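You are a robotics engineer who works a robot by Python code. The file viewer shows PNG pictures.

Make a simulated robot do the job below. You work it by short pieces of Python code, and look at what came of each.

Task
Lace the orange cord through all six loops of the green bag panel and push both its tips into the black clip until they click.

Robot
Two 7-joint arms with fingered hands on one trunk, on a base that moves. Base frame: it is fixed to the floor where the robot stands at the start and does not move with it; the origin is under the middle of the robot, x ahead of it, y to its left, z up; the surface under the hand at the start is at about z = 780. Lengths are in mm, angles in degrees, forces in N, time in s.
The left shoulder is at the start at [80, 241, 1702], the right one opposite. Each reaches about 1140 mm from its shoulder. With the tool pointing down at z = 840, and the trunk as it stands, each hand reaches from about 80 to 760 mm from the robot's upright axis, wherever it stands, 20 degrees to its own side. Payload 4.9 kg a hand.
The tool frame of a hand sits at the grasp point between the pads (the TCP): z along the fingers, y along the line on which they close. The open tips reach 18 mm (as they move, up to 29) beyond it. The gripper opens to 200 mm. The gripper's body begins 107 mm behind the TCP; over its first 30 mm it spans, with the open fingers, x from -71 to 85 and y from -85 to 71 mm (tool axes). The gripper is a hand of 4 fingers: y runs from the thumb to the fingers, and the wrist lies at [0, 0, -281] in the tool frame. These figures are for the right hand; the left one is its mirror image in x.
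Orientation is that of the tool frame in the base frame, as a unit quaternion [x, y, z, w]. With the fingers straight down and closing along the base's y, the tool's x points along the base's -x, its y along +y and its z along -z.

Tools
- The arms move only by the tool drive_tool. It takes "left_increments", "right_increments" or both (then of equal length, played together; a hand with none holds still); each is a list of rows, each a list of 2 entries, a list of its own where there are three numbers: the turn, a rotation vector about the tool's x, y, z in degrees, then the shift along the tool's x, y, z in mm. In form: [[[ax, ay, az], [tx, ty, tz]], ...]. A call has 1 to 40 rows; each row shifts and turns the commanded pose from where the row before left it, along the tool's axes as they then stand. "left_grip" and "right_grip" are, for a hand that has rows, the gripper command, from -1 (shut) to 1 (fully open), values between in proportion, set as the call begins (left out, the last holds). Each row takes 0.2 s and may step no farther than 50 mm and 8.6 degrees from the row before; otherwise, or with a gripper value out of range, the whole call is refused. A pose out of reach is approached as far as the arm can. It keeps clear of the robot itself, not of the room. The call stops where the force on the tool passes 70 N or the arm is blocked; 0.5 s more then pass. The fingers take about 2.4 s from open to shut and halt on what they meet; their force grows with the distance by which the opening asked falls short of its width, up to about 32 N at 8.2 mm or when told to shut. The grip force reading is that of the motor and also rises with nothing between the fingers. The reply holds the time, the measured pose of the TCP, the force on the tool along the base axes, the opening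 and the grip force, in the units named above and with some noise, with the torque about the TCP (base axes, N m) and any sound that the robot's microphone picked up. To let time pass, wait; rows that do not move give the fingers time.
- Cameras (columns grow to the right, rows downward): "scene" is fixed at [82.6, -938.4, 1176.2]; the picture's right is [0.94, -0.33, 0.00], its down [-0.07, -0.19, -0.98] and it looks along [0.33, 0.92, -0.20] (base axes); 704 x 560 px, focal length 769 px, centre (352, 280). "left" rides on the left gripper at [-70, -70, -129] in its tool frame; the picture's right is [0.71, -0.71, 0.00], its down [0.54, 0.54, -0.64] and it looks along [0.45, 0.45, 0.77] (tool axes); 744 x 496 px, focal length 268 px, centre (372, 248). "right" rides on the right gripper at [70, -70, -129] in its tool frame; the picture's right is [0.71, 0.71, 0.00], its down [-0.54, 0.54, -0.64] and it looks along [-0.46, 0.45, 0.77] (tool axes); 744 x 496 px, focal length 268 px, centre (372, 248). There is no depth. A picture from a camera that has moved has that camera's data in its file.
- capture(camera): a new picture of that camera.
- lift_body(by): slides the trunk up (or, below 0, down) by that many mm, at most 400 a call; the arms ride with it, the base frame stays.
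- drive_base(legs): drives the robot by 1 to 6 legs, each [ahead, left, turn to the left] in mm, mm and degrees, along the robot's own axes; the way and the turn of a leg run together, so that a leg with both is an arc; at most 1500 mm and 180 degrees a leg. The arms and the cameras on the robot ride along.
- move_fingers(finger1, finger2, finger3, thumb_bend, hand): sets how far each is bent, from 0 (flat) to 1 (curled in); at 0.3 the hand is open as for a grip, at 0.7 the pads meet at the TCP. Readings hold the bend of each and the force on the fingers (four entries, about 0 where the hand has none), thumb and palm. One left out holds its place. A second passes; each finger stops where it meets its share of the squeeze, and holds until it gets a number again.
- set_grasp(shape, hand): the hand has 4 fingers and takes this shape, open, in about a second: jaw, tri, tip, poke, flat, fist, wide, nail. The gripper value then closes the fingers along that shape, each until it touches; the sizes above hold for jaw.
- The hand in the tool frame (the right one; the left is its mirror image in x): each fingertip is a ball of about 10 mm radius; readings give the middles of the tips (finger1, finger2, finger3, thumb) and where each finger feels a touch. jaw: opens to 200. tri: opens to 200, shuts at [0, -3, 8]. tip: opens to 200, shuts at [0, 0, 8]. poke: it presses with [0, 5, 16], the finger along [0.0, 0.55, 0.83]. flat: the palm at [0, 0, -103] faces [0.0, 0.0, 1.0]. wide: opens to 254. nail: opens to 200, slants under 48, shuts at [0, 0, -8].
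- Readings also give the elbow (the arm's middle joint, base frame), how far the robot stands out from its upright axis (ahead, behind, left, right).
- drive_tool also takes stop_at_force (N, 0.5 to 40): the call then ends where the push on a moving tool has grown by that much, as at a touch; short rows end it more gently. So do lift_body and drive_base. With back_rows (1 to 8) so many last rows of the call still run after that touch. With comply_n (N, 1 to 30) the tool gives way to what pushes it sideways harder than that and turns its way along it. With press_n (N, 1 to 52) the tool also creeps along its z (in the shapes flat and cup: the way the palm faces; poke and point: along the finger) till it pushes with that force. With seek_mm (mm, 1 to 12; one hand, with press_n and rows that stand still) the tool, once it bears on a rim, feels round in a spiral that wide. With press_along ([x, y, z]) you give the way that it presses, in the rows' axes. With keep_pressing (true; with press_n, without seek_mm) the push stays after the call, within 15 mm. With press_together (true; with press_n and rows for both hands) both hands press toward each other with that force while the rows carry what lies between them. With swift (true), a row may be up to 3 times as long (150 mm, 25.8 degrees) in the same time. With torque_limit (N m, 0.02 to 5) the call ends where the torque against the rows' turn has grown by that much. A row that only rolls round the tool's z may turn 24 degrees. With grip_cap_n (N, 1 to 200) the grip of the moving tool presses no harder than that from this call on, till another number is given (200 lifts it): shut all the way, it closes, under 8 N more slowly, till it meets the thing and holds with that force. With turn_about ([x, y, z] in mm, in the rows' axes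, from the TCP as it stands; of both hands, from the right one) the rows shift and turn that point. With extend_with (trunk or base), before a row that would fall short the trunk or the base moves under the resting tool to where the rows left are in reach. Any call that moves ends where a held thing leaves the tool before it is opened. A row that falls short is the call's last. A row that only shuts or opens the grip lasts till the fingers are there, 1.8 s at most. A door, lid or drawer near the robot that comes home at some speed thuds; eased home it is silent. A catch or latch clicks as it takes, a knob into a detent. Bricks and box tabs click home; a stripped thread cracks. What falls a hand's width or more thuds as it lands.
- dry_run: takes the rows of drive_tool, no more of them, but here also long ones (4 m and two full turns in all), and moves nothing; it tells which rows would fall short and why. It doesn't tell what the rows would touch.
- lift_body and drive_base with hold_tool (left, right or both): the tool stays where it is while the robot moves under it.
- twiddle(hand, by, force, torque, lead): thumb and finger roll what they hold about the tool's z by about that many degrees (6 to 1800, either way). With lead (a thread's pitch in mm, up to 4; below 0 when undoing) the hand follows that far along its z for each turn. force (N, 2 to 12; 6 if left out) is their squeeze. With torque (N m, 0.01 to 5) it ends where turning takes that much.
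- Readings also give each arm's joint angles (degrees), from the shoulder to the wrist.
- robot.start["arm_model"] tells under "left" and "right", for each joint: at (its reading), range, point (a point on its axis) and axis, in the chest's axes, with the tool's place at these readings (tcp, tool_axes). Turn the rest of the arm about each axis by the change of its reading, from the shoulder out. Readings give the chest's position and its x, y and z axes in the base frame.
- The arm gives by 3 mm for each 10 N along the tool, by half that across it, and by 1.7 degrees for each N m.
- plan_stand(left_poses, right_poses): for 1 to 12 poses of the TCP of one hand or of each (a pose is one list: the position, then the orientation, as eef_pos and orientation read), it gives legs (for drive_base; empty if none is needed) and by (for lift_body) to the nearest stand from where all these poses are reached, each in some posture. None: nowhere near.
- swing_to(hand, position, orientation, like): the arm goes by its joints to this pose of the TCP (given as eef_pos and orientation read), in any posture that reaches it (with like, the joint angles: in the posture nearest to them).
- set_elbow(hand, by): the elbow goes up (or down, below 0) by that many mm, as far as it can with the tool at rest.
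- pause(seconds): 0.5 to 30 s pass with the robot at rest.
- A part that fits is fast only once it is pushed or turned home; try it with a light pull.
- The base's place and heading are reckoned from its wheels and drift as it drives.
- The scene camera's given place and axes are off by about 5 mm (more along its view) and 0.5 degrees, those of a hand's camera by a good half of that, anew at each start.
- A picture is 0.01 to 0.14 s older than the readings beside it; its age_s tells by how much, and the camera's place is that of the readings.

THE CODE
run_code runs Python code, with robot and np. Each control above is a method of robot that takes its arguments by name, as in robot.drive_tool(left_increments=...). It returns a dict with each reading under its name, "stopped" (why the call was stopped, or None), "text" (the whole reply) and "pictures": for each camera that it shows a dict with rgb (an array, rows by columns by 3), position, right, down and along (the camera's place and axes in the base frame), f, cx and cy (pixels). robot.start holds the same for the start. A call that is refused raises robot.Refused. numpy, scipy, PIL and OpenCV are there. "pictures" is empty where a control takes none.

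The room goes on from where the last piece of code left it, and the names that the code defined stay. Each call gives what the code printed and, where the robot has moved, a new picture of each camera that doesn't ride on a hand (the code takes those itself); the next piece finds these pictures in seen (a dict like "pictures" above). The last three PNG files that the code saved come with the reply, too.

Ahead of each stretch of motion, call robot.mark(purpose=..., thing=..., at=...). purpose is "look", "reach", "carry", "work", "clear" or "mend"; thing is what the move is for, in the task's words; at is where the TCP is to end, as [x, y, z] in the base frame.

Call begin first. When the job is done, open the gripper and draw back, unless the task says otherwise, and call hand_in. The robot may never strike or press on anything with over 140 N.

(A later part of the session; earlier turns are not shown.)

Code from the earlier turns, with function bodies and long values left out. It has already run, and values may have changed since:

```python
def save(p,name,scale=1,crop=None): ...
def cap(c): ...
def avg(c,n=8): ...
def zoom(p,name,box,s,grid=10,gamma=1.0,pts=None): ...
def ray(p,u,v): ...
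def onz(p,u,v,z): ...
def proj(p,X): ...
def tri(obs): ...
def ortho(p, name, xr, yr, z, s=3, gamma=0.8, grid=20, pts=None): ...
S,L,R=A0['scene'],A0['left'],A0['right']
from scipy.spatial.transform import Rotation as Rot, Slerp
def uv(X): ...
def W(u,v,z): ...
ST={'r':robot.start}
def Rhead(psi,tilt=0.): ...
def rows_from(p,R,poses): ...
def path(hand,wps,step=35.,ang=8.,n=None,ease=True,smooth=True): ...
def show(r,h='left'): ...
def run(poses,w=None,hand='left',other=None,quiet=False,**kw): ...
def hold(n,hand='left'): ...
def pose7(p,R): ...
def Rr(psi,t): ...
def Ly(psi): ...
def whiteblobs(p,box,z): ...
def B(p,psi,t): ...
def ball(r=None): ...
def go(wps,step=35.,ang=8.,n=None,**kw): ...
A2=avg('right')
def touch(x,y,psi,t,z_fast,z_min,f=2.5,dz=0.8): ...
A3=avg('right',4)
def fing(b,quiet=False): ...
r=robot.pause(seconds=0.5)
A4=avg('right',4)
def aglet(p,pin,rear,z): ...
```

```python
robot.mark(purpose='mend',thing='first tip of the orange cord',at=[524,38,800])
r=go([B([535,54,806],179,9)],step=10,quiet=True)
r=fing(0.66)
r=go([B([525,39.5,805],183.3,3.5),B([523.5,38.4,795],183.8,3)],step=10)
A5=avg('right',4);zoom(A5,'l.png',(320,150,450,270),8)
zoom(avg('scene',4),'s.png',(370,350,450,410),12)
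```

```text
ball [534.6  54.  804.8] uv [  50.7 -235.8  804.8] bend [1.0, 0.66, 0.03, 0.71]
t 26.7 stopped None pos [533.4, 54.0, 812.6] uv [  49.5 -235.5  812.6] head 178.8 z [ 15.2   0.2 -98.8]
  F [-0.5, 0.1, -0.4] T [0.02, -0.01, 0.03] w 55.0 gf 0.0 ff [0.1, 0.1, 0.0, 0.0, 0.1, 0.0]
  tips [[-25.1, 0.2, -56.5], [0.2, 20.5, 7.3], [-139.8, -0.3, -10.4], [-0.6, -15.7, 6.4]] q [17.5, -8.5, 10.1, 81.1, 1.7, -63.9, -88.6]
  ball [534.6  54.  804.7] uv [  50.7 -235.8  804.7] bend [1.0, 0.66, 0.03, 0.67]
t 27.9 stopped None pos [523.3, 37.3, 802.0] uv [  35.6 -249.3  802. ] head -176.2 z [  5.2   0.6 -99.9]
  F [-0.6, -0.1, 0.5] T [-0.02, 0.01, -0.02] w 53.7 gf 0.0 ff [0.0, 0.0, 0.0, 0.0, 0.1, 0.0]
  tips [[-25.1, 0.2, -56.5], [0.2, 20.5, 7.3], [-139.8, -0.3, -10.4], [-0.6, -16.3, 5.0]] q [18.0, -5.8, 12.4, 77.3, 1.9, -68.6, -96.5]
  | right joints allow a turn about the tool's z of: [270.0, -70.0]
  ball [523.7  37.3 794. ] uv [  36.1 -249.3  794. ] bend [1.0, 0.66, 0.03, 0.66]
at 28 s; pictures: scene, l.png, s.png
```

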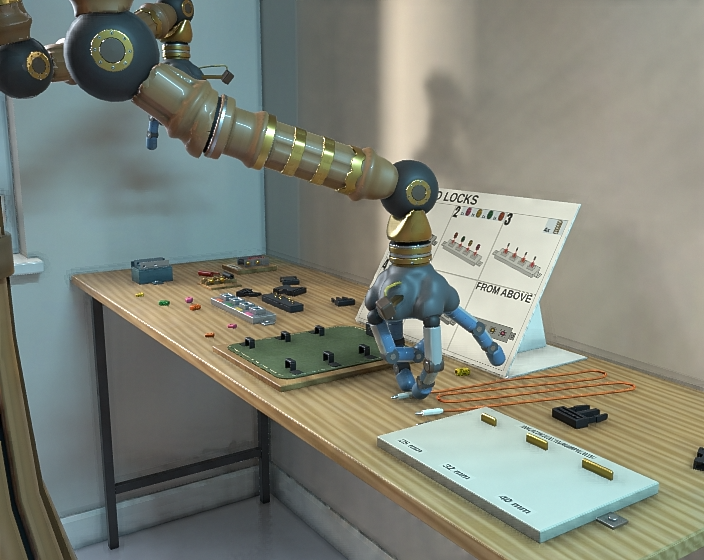

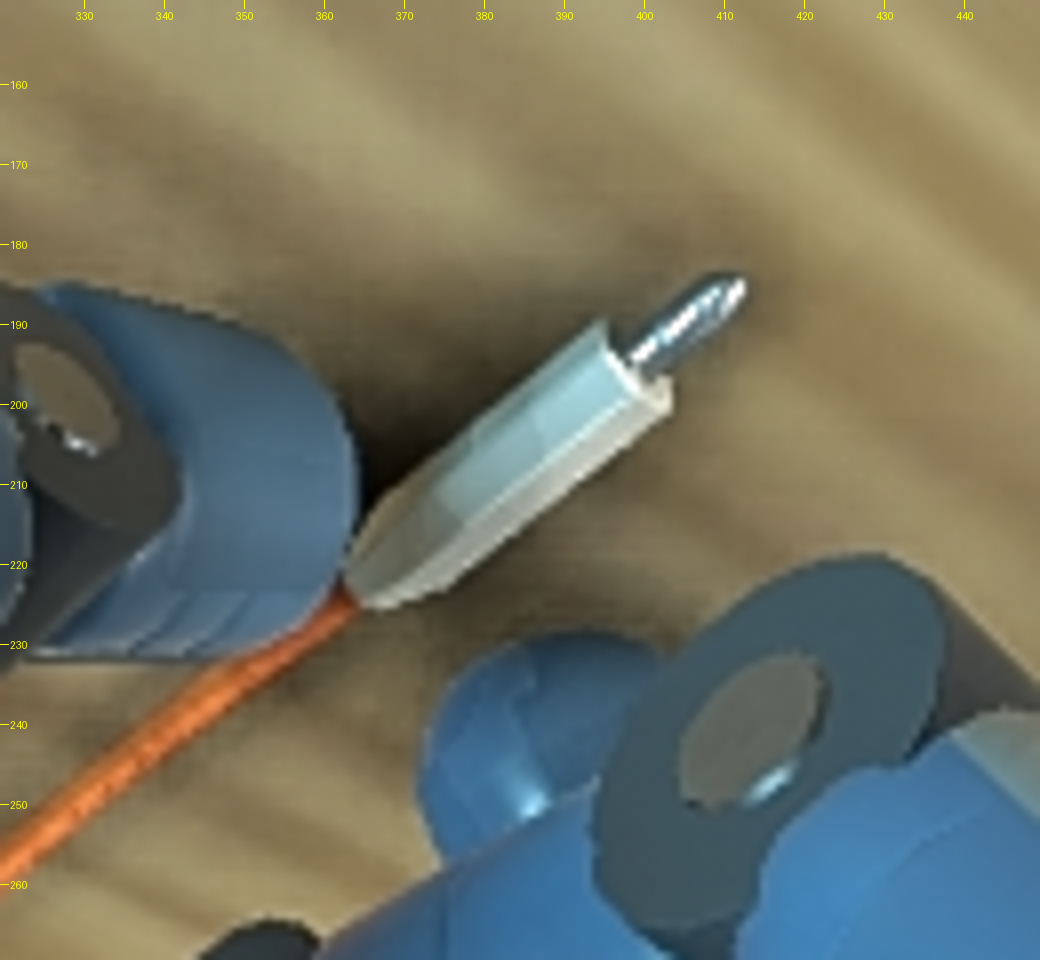

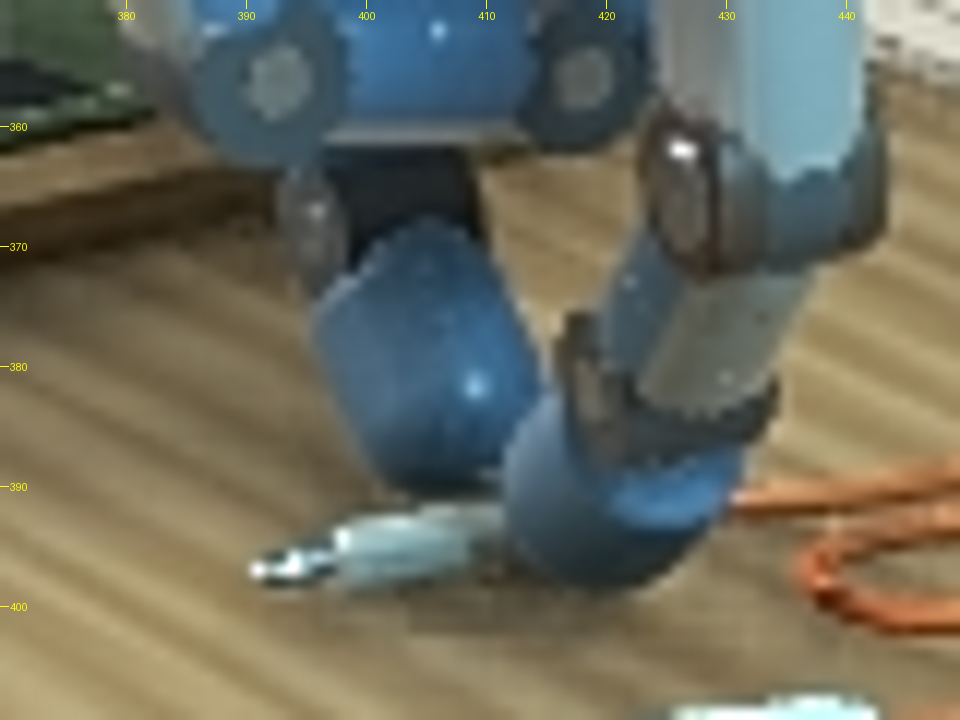

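```python
ROLL=[0.]
def B(p,psi,t,roll=None):
    R=Rr(psi,t)*Rot.from_euler('x',ROLL[0] if roll is None else roll,degrees=True); return (np.array(p,float)-R.apply([0,0,8.]),R)
def tips_w(r=None):
    r=r or ST['r'];R=Rot.from_quat(r['right_orientation']);p=np.array(r['right_eef_pos'])
    return p+R.apply(np.array(r['right_fingertips']))
print(tips_w()[[1,3]]); print(aglet(A5,(412,184),(363.5,223.7),784))
ROLL[0]=-2.5
Rt=B([0,0,0],183.8,3)[1];print('after roll',Rt.apply([[0,20.5,7.3],[0,-16.3,5.0]]))
ps=[B([523.5,37.8,z],183.8,3) for z in [794.5,794.0,793.4,792.8,792.2,791.6,791,790.4,789.8,789.2,788.6,788]]
r=run(ps,hand='right',stop_at_force=2.0);print(ball(),tips_w()[[1,3]],r['right_bend'])
A5=avg('right',4);zoom(A5,'l.png',(320,150,450,270),8)
zoom(avg('scene',4),'s.png',(370,350,450,410),12)
```

```text
[[522.1  57.8 794.7]
 [525.2  21.1 797. ]]
pin [490.   35.9 784. ] rear [532.1  39.2 784. ] len 42.3 head 184.4 uv [   3.  -242.4  784. ] [  44.7 -249.6  784. ]
(array([490. ,  35.9, 784. ]), array([532.1,  39.2, 784. ]))
after roll [[ -1.   20.8  -6.4]
 [  1.4 -16.   -5.7]]
t 30.2 stopped stopped in row 9 (right hand): the force on the tool changed by as much as was asked; the commanded pose now lies on the row's line, as far along as the tool got pos [522.8, 36.3, 799.7] uv [  34.9 -250.1  799.7] head -176.3 z [  4.6   4.8 -99.8]
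  F [0.7, 0.0, 1.2] T [0.03, 0.01, 0.01] w 53.7 gf 0.6 ff [0.0, 1.6, 0.0, 0.1, 0.1, 0.1]
  tips [[-25.1, 0.2, -56.5], [1.3, 19.9, 8.5], [-139.8, -0.3, -10.4], [-0.6, -16.3, 5.0]] q [18.8, -5.4, 13.5, 76.4, 4.5, -68.5, -99.2]
  | right_touch: [-, [5.9, 18.6, 20.1], -, -]
  | right joints allow a turn about the tool's z of: [270.0, -70.0]
  | stopped in row 9 (right hand): the force on the tool changed by as much as was asked; the commanded pose now lies on the row's line, as far along as the tool got
[523.2  36.7 791.7] [[520.6  56.5 792. ]
 [524.7  20.3 794. ]] [1.0, 0.66, 0.03, 0.66]
at 30 s; pictures: scene, l.png, s.png
```

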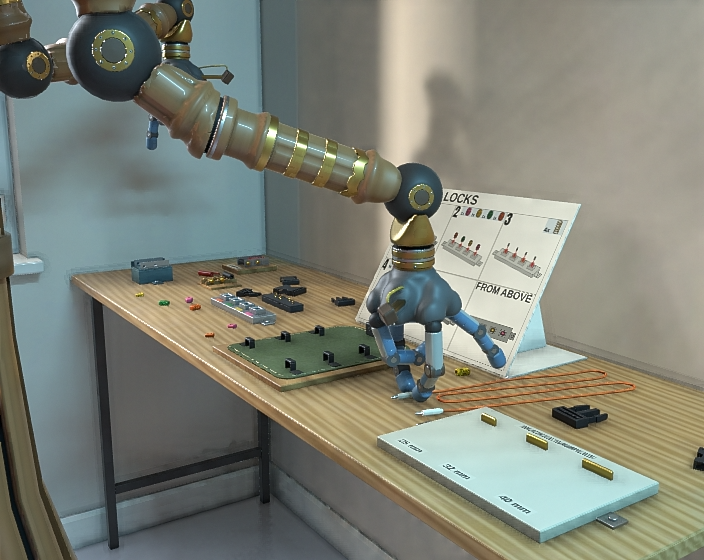

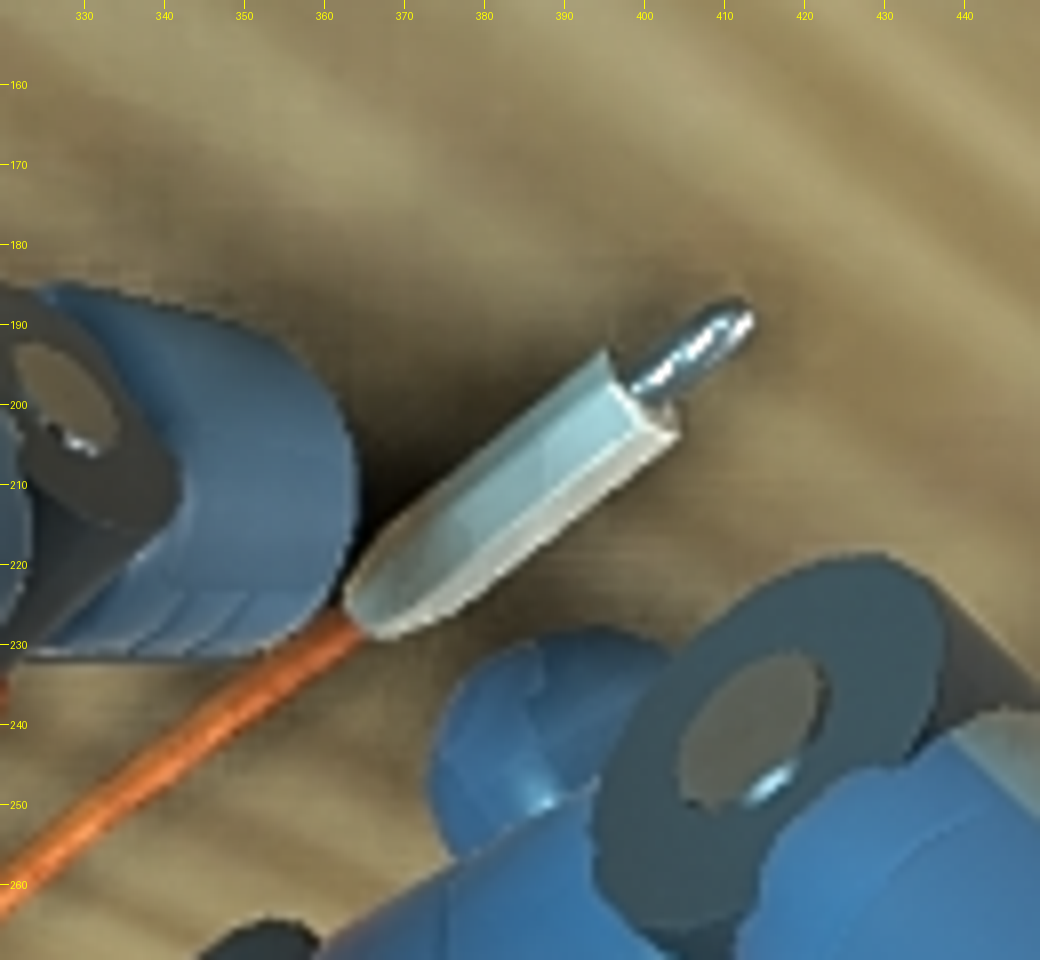

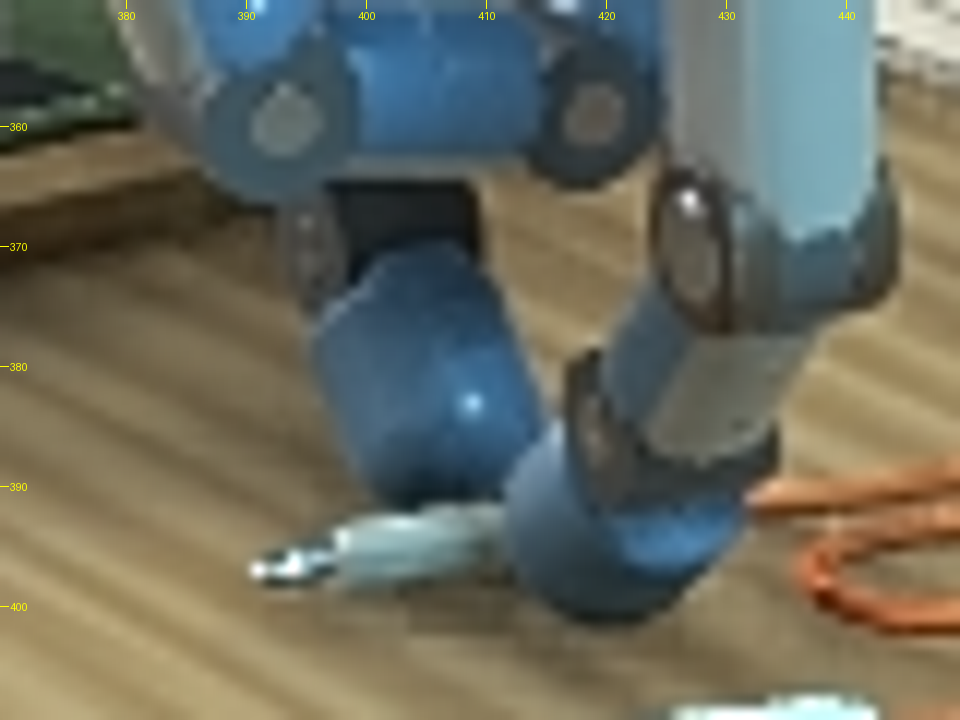

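```python
r=robot.move_fingers(finger2=0.682,hand='right');ST['r']=r;show(r,'right');print(r['right_bend'])
zoom(cap('right'),'r.png',(320,150,450,270),8)
r=fing(0.70)
A6=avg('right',4);zoom(A6,'l.png',(320,150,450,270),8)
zoom(avg('scene',4),'s.png',(370,350,450,410),12)
```

```text
t 31.5 stopped None pos [522.7, 36.3, 799.2] uv [  34.8 -250.1  799.2] head -176.3 z [  4.6   4.8 -99.8]
  F [-0.5, -0.6, 0.4] T [-0.01, -0.03, 0.0] w 53.7 gf 0.1 ff [0.0, 0.0, 0.0, 0.1, 0.1, 0.0]
  tips [[-25.1, 0.2, -56.5], [2.5, 12.7, 7.2], [-139.8, -0.3, -10.4], [-0.6, -16.3, 5.0]] q [18.8, -5.4, 13.5, 76.3, 4.4, -68.5, -99.2]
[1.0, 0.69, 0.03, 0.66]
t 33.4 stopped None pos [521.9, 37.8, 800.3] uv [  34.4 -248.4  800.3] head -176.3 z [  4.6   4.8 -99.8]
  F [-0.6, 1.4, 4.7] T [0.01, 0.03, 0.01] w 51.3 gf 3.1 ff [0.0, 3.1, 0.0, 0.1, 3.4, 0.1]
  tips [[-25.1, 0.2, -56.5], [-0.3, 9.8, 9.3], [-139.8, -0.3, -10.4], [0.6, -3.8, 3.1]] q [18.8, -5.4, 13.5, 76.5, 4.5, -68.7, -99.2]
  | right_touch: [-, [0.0, 3.6, 13.1], -, [0.9, -2.5, 12.8]]
  ball [522.3  38.2 792.3] uv [  34.9 -248.2  792.3] bend [1.0, 0.7, 0.03, 0.71]
at 33 s; pictures: scene, r.png, l.png, s.png
```

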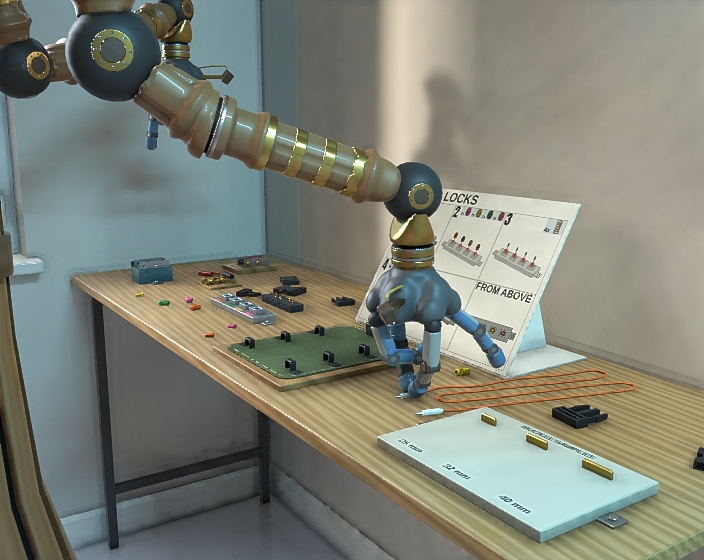

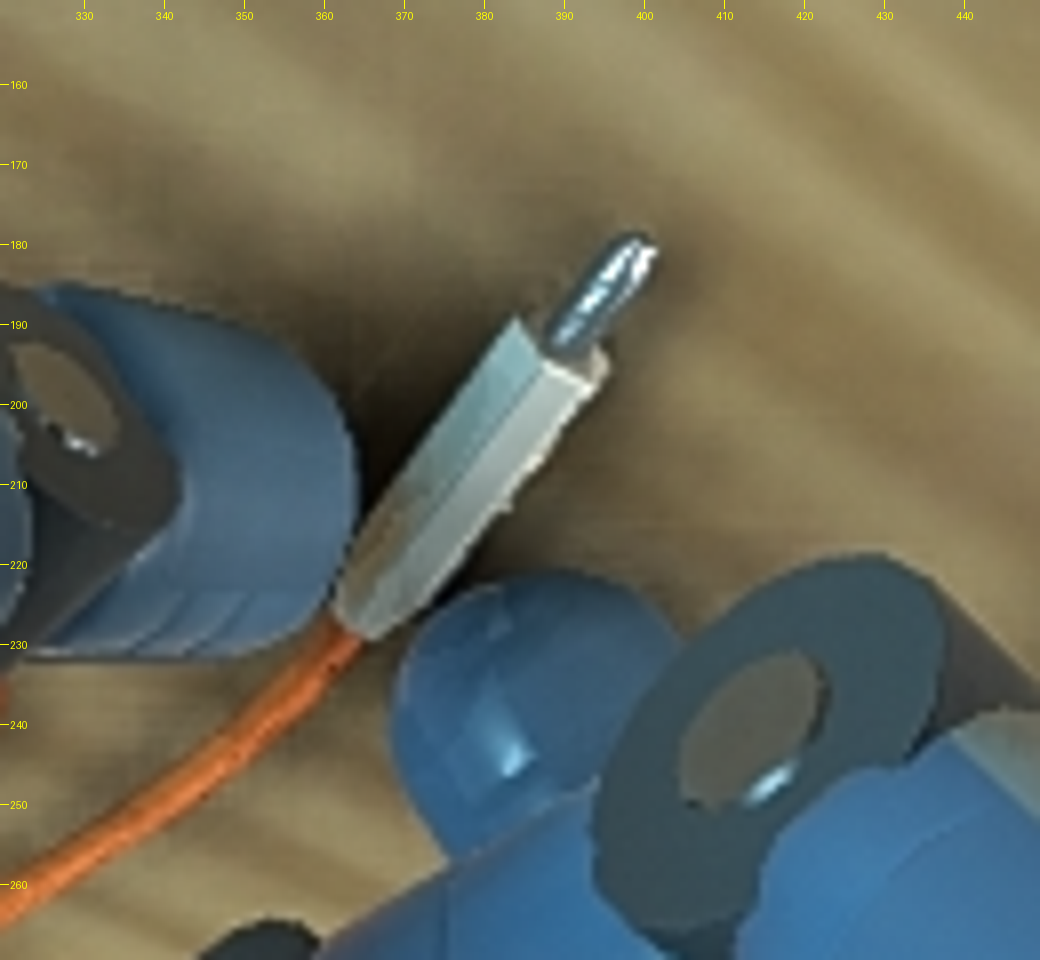

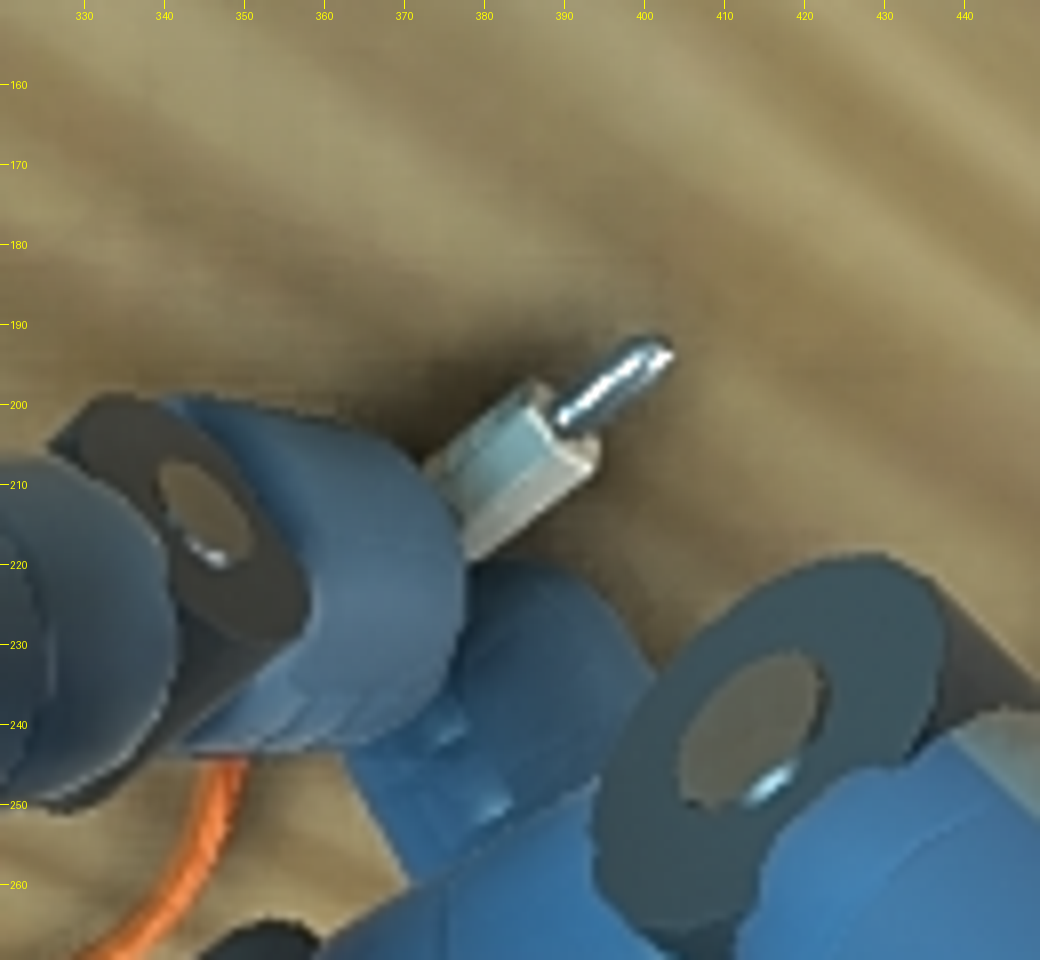

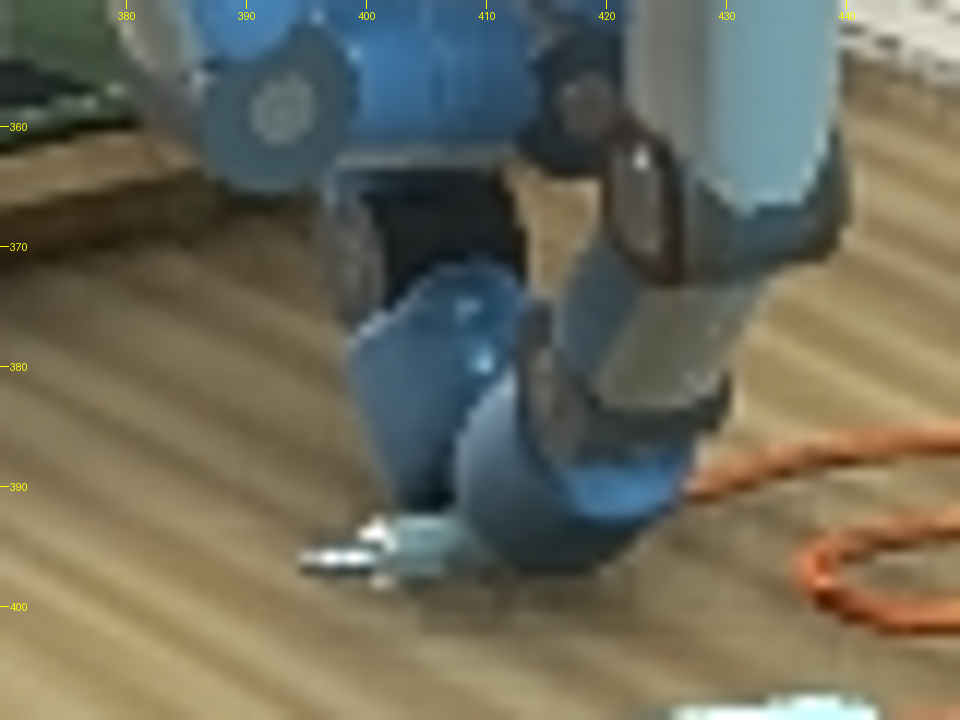

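```python
print(ST['r']['text'])
zoom(avg('scene',4),'s.png',(130,60,260,170),8)
save(cap('left'),'l.png',2)
```

```text
time_s: 33.4
left_eef_pos: [293.7, 811.6, 1125.2]
left_orientation: [-0.244, 0.97, -0.001, -0.001]
left_force: [-0.1, 0.3, 0.3]
left_mean force: [0.05, -0.3, -0.32]
left_wrist_torque: [0.0, 0.01, -0.01]
left_width: 167.6
left_grip_force: 0.0
left_shape: fingers
left_bend: [0.0, 0.3, 1.0, 0.32]
left_finger forces: [0.0, 0.1, 0.0, 0.0, 0.1, 0.0]
left_fingertips: [[-143.9, 0.4, -11.8], [-0.5, 110.1, 6.9], [-25.7, -0.5, -57.6], [0.0, -110.3, 7.7]]
left_joint angles: [8.1, 9.4, 3.8, 106.0, -0.6, -115.4, 77.9]
left_elbow: [-8.0, 557.8, 1267.5]
right_eef_pos: [521.9, 37.8, 800.3]
right_orientation: [-0.033, 0.999, 0.023, 0.024]
right_force: [-0.6, 1.4, 4.7]
right_mean force: [-0.27, 0.2, 2.73]
right_wrist_torque: [0.01, 0.03, 0.01]
right_width: 51.3
right_grip_force: 3.1
right_shape: fingers
right_bend: [1.0, 0.7, 0.03, 0.71]
right_finger forces: [0.0, 3.1, 0.0, 0.1, 3.4, 0.1]
right_fingertips: [[-25.1, 0.2, -56.5], [-0.3, 9.8, 9.3], [-139.8, -0.3, -10.4], [0.6, -3.8, 3.1]]
right_touch: [-, [0.0, 3.6, 13.1], -, [0.9, -2.5, 12.8]]
right_joint angles: [18.8, -5.4, 13.5, 76.5, 4.5, -68.7, -99.2]
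right_elbow: [129.4, 53.5, 1254.8]
trunk travel left (down, up): [-720.0, 120.0]
robot x, y, heading: [-53.1, 238.4, 28.3]
stands out: [736.0, 300.0, 462.0, 521.0]
chest position: [-50.5, 238.5, 1701.9]
chest axes: [[0.8802, 0.4746, -0.0023], [-0.4746, 0.8802, -0.0001], [0.002, 0.0012, 1.0]]
at 33 s; pictures: s.png, l.png
```

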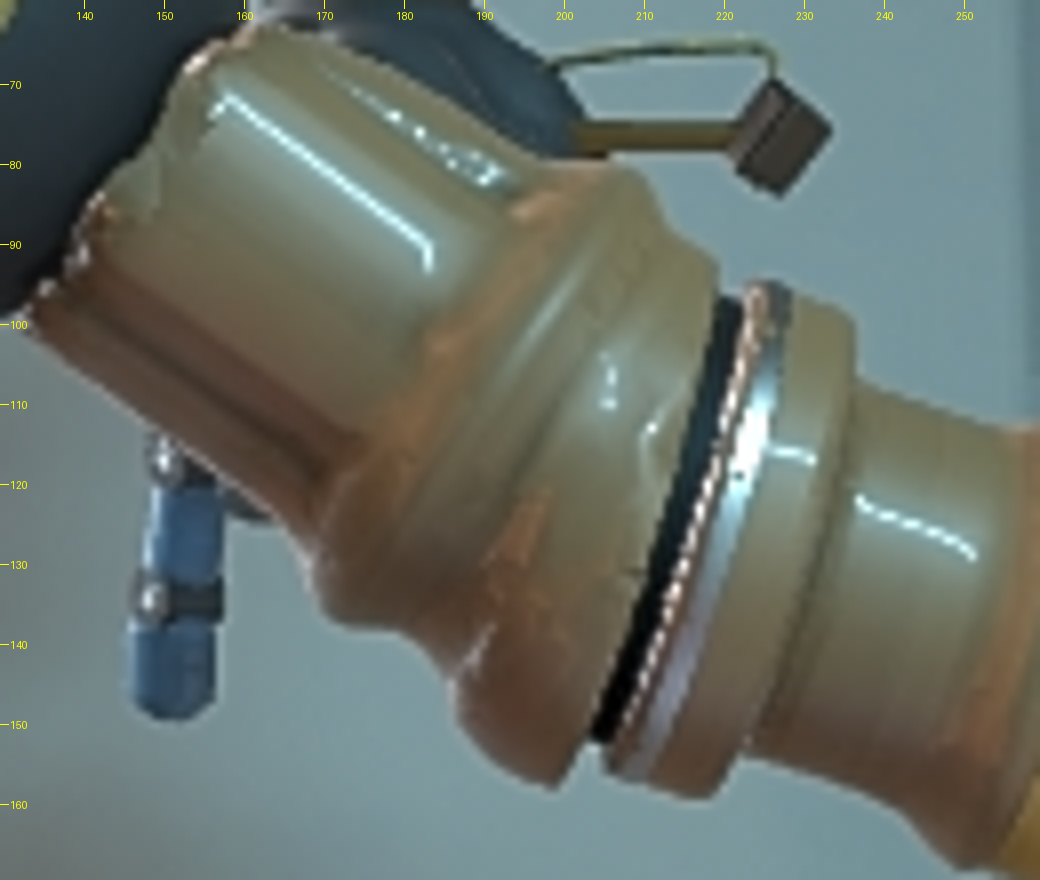

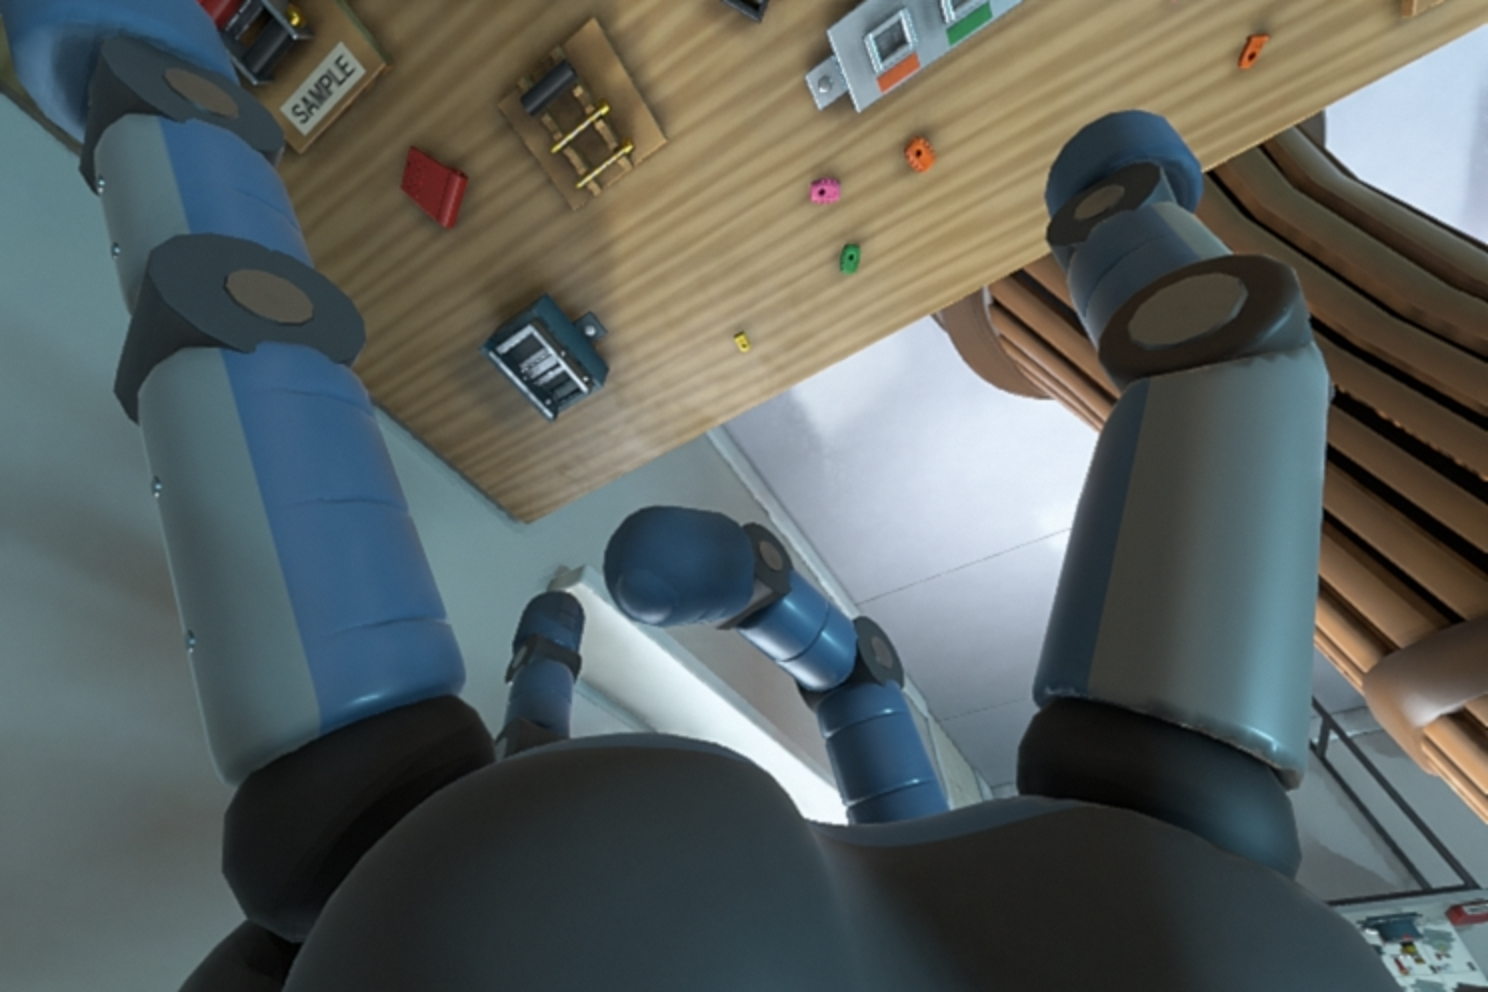

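```python
def toolcam(p,r):
    R=Rot.from_quat(r['right_orientation']);t=np.array(r['right_eef_pos'])
    q=dict(p);q['position']=R.inv().apply(p['position']-t)
    for k in ['right','down','along']: q[k]=R.inv().apply(p[k])
    return q
TC=toolcam(A6,ST['r']);print(TC['position'],TC['right']*100,TC['down']*100,TC['along']*100)
TC['position']=np.array([70,-70,-129.]);TC['right']=np.array([.7071,.7071,0]);TC['down']=np.array([-.5417,.5417,.6428])*np.array([1,1,-1]);TC['along']=np.array([-.4545,.4545,.766])
def onplane(p,u,v,n,c):
    o,d=ray(p,u,v);n=np.array(n,float);return o+d*(c-o@n)/(d@n)
for nm,j2,j3,tip in [('0.30',(133,143),(163.5,77),(-110,8)),('0.64',(248,190),(316,188),(-23.4,6.9)),('0.72',(286,218),(346.5,216.5),(-1.5,2)),('0.66',None,(328,199.5),(-16.3,5)),('0.70',None,(345,213),(-3.8,3.1))]:
    J3=onplane(TC,*j3,[1,0,0],11)[1:];d=np.array(tip)-J3
    s=f'{nm} J3 {J3} L3 {np.linalg.norm(d):.1f} slant {np.degrees(np.arctan2(d[0],d[1])):.1f}'
    if j2: J2=onplane(TC,*j2,[1,0,0],11)[1:];e=J3-J2; s+=f' J2 {J2} L2 {np.linalg.norm(e):.1f} slant2 {np.degrees(np.arctan2(e[0],e[1])):.1f}'
    print(s)
for nm,q in [('f1 J2',(413,241)),('f1 J3',(344,282)),('open J2',(584,144)),('open J3',(556.5,78))]: print(nm,onplane(TC,*q,[0,1,0],-11))
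# left finger3 while curling (mirror)
for nm,j2,j3,tip in [('.53',(454,329),(434,276),(39.6,21)),('.74',(441.5,326),(405,260),(-4.2,4.2)),('.86',(441,326),(394,262),(-23.4,-22.7)),('1.0',(441,325),(385,277),(-25.7,-57.6))]:
    pass
zoom(R,'r.png',(0,0,744,496),2,grid=50);zoom(A6,'l.png',(200,150,480,380),5,gamma=0.7)
```

```text
[  68.2  -69.5 -128. ] [70.6 70.8  0.2] [-54.1  54.2 -64.3] [-45.6  45.3  76.6]
0.30 J3 [-109.4  -23.7] L3 31.7 slant -1.1 J2 [-96.2 -60.2] L2 38.8 slant2 -19.9
0.64 J3 [-47.2 -17.4] L3 34.0 slant 44.4 J2 [-69.  -48.6] L2 38.1 slant2 35.0
0.72 J3 [-28.3 -20.6] L3 35.1 slant 49.8 J2 [-54.1 -49.3] L2 38.6 slant2 41.9
0.66 J3 [-39.9 -18.9] L3 33.6 slant 44.7
0.70 J3 [-29.4 -18.8] L3 33.7 slant 49.5
f1 J2 [ 34.2 -11.  -44.8]
f1 J3 [ -8.4 -11.  -39.1]
open J2 [ 93.  -11.  -54.4]
open J3 [107.  -11.  -13.2]
at 33 s; pictures: r.png, l.png
```

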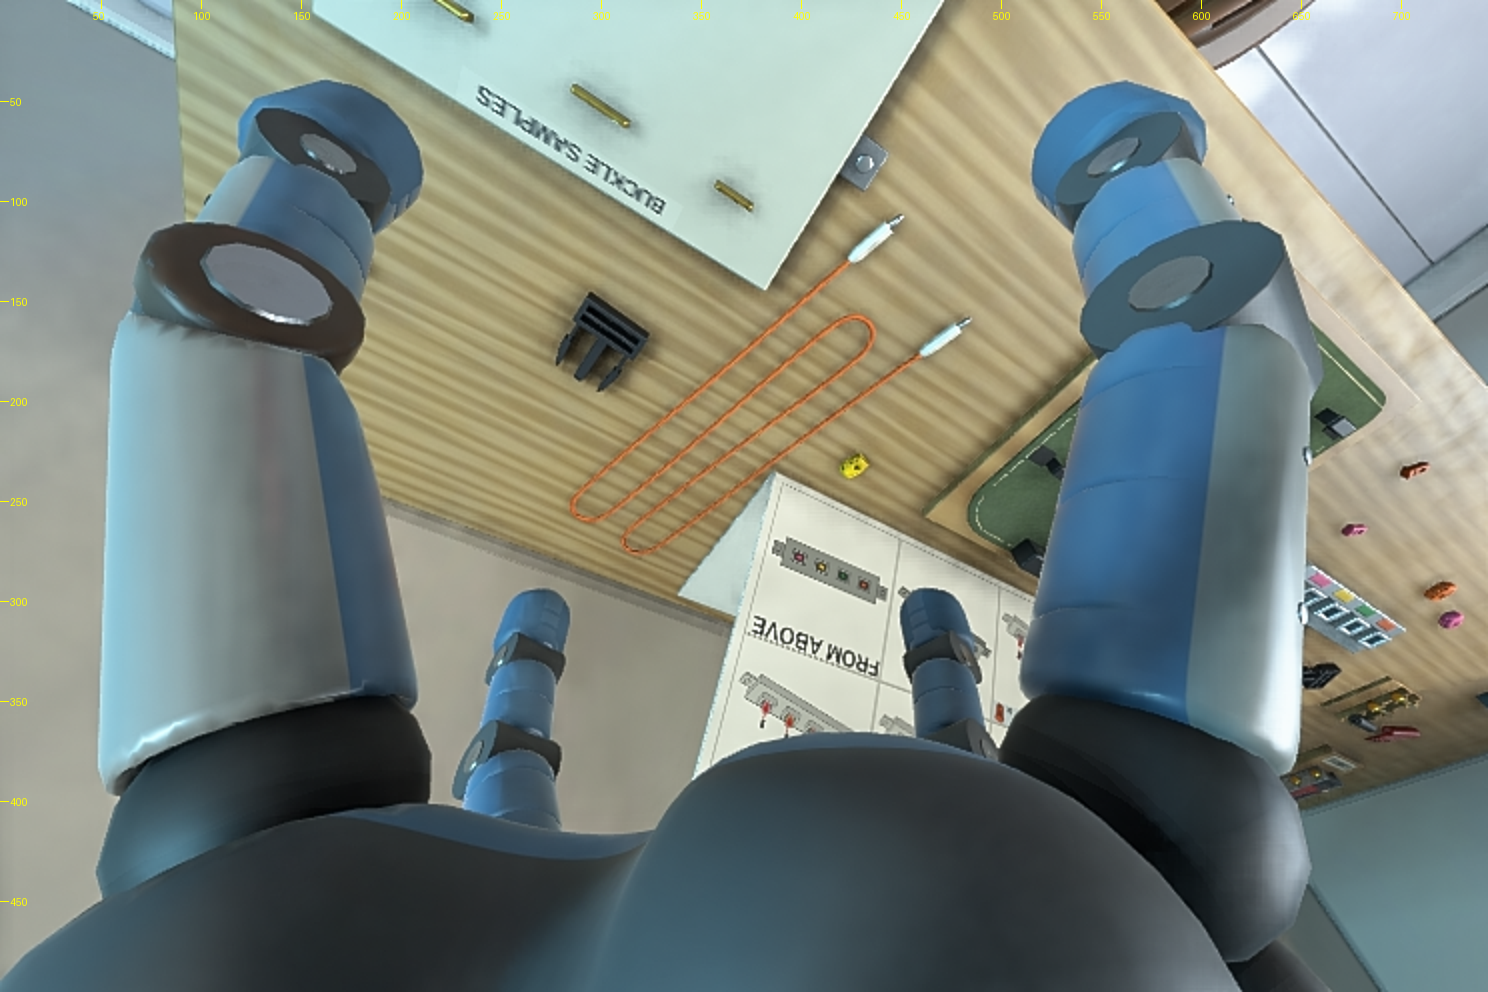

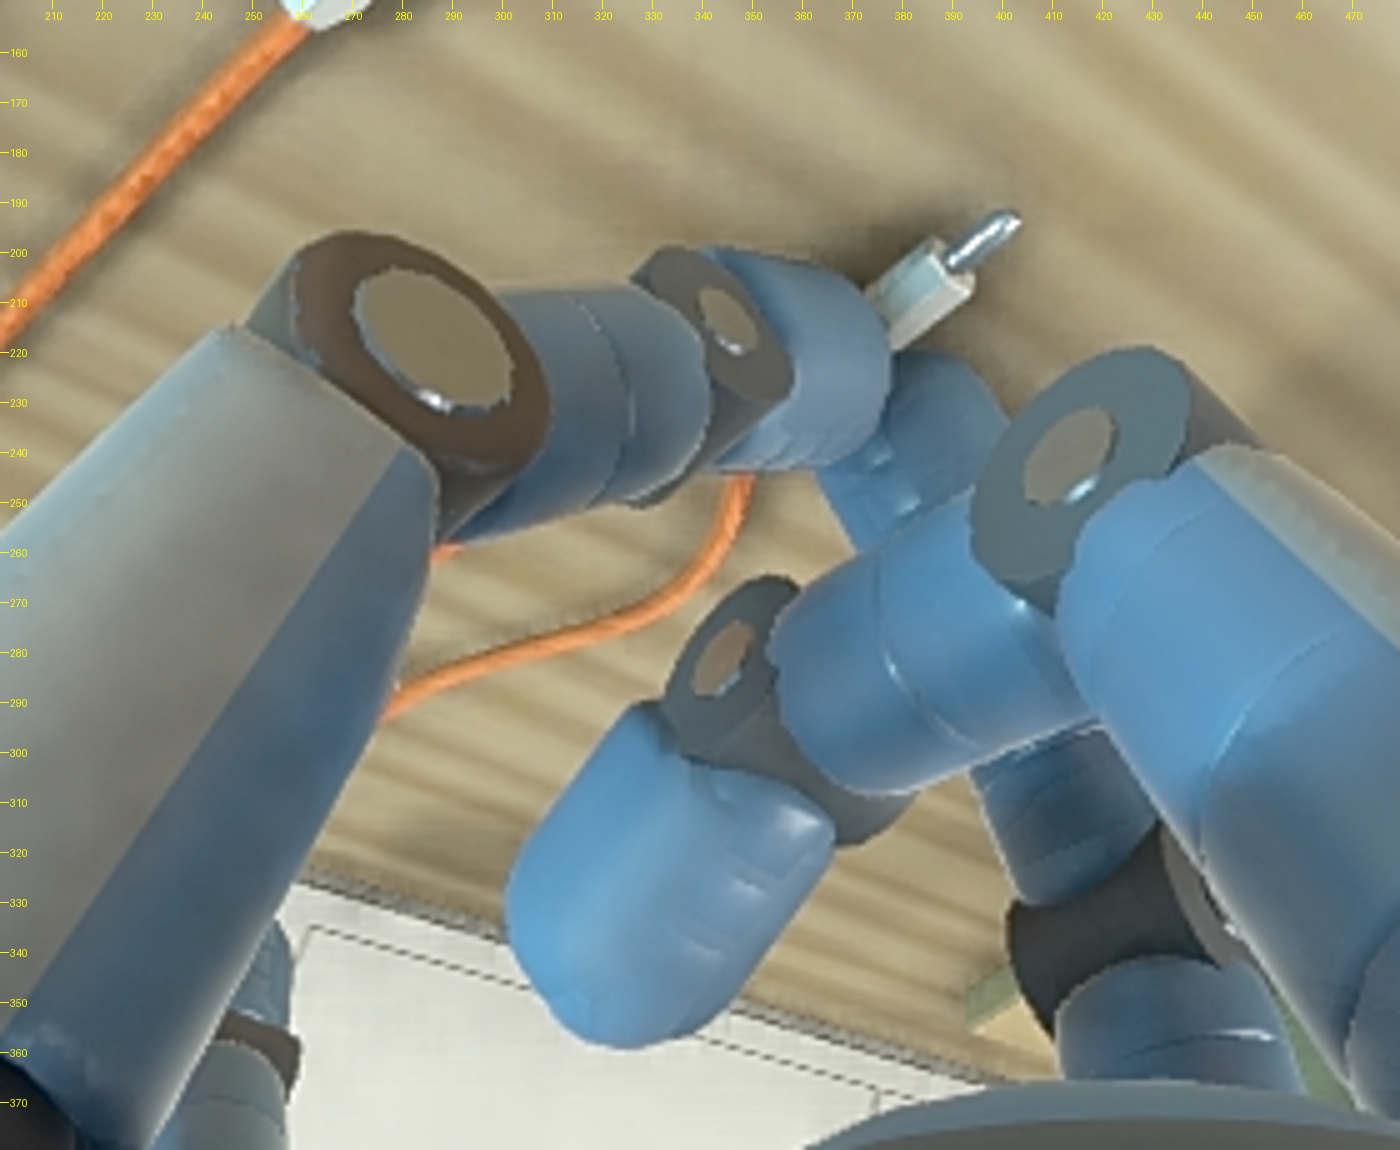

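```python
ROLL[0]=0.
r=go([B([522.3,38.2,797],183.8,3),B([521.5,48,804],183.8,2)],step=6,quiet=True)
r=robot.move_fingers(finger2=0.715,thumb_bend=0.60,hand='right');ST['r']=r;show(r,'right');print(r['right_bend'])
A7=avg('right',6)
r=robot.pause(seconds=0.5);ST['r']=r;show(r,'right');print(r['right_bend'])
A7=avg('right',4)
zoom(A7,'l.png',(280,130,450,300),6)
zoom(avg('scene',4),'s.png',(370,340,460,410),12)
```

```text
ball [522.1  39.2 794.1] uv [  34.9 -247.1  794.1] bend [1.0, 0.69, 0.03, 0.7]
t 35.7 stopped None pos [522.5, 39.9, 803.0] uv [  35.5 -246.5  803. ] head -176.4 z [  4.9   2.2 -99.9]
  F [-0.4, 0.8, 1.8] T [-0.04, -0.03, 0.03] w 55.8 gf 1.7 ff [0.0, 0.1, 0.1, 0.0, 2.2, 0.0]
  tips [[-25.1, 0.2, -56.5], [-0.1, 8.2, 6.8], [-139.8, -0.3, -10.4], [0.3, -18.7, 6.2]] q [18.1, -6.0, 12.7, 77.6, 2.8, -68.8, -97.1]
  | right_touch: [-, -, -, [-1.3, -20.4, 14.5]]
[1.0, 0.71, 0.03, 0.66]
t 37.1 stopped None pos [521.3, 38.9, 803.2] uv [  34.1 -247.2  803.2] head -176.4 z [  4.9   2.2 -99.9]
  F [0.1, 0.5, -0.4] T [-0.02, 0.01, 0.01] w 56.3 gf 0.2 ff [0.0, 0.1, 0.0, 0.0, 0.0, 0.0]
  tips [[-25.1, 0.2, -56.5], [-0.1, 8.2, 6.8], [-139.8, -0.3, -10.4], [-0.1, -29.1, 2.8]] q [18.1, -6.0, 12.7, 77.5, 2.9, -68.8, -97.1]
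[1.0, 0.71, 0.03, 0.6]
at 38 s; pictures: scene, l.png, s.png
```

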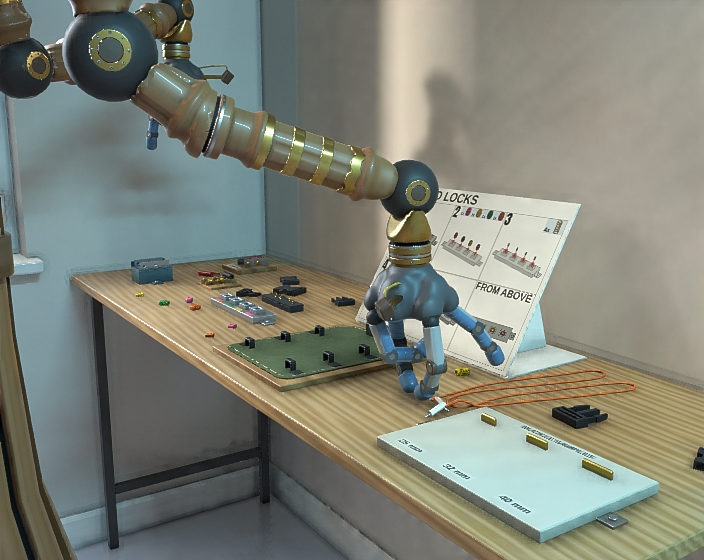

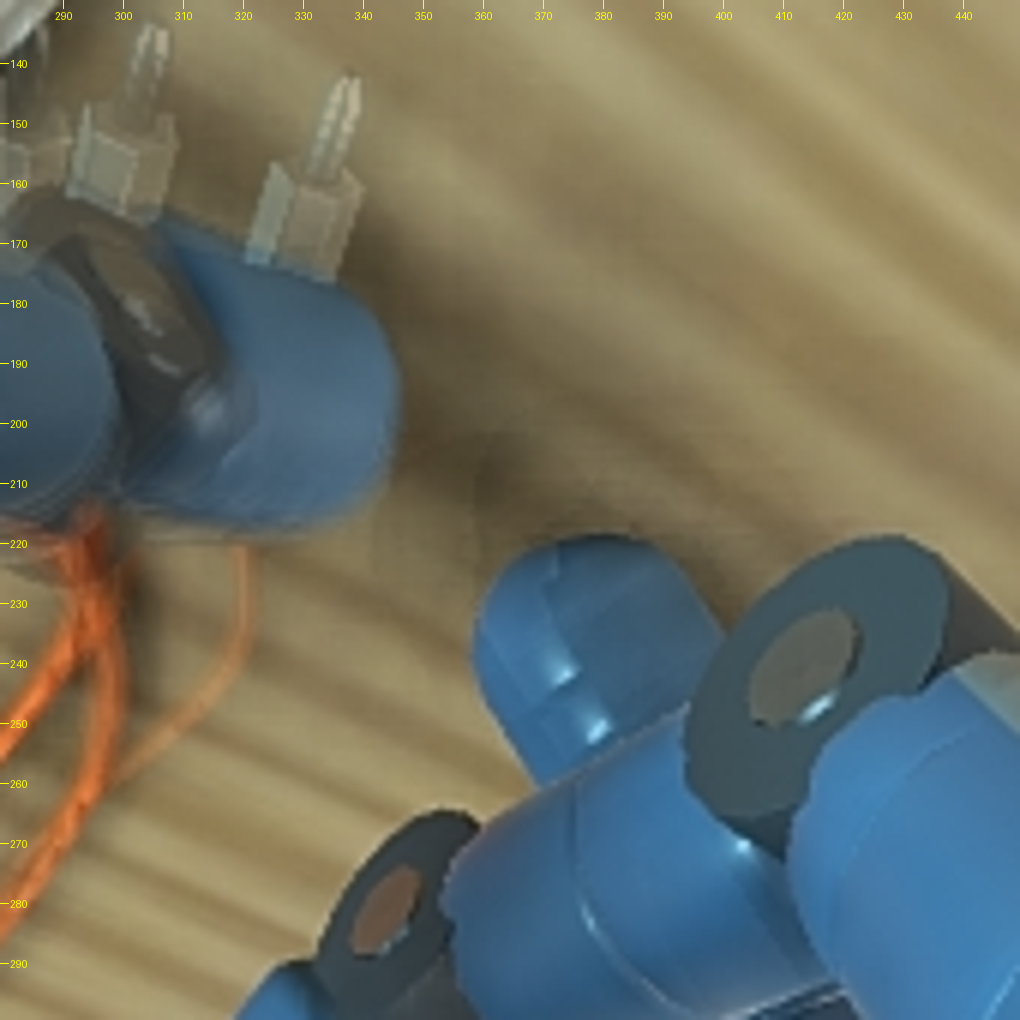

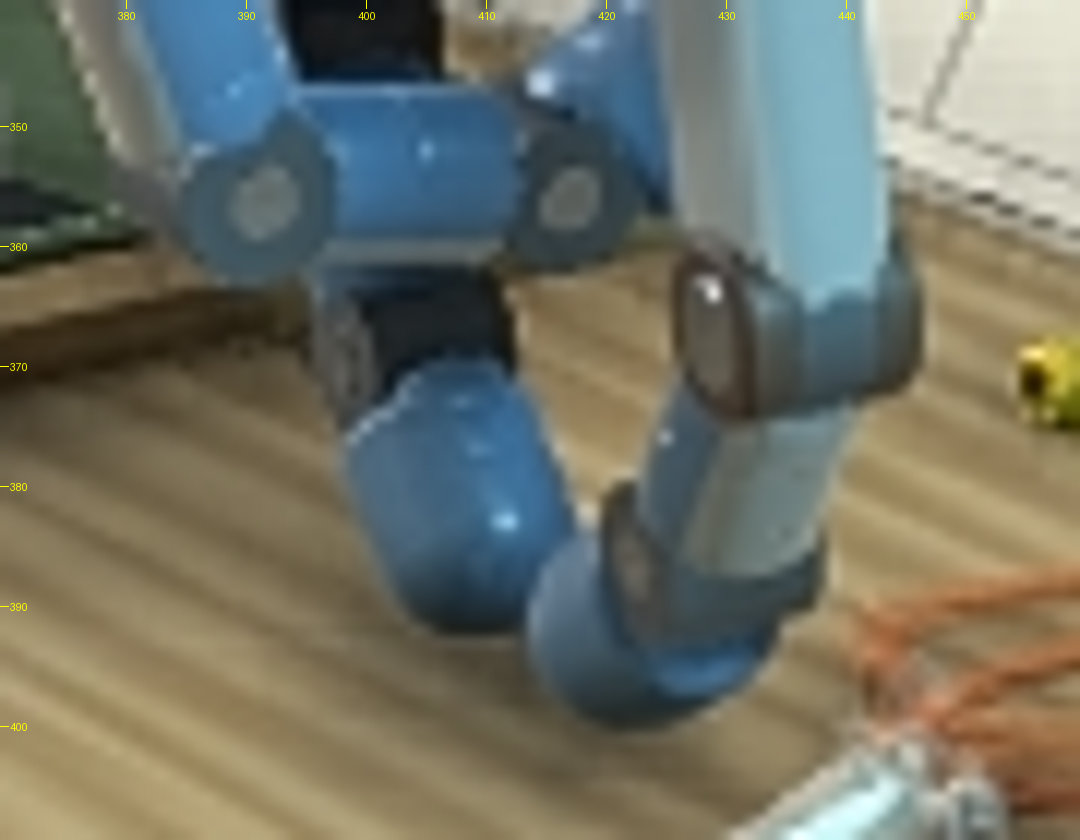

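```python
A7=avg('right',4);save(A7,'r.png',2)
zoom(avg('scene',4),'s.png',(380,340,660,440),5)
ortho(A7,'l.png',(470,640),(-90,80),784,6,grid=10)
```

```text
at 42 s; pictures: r.png, s.png, l.png
```

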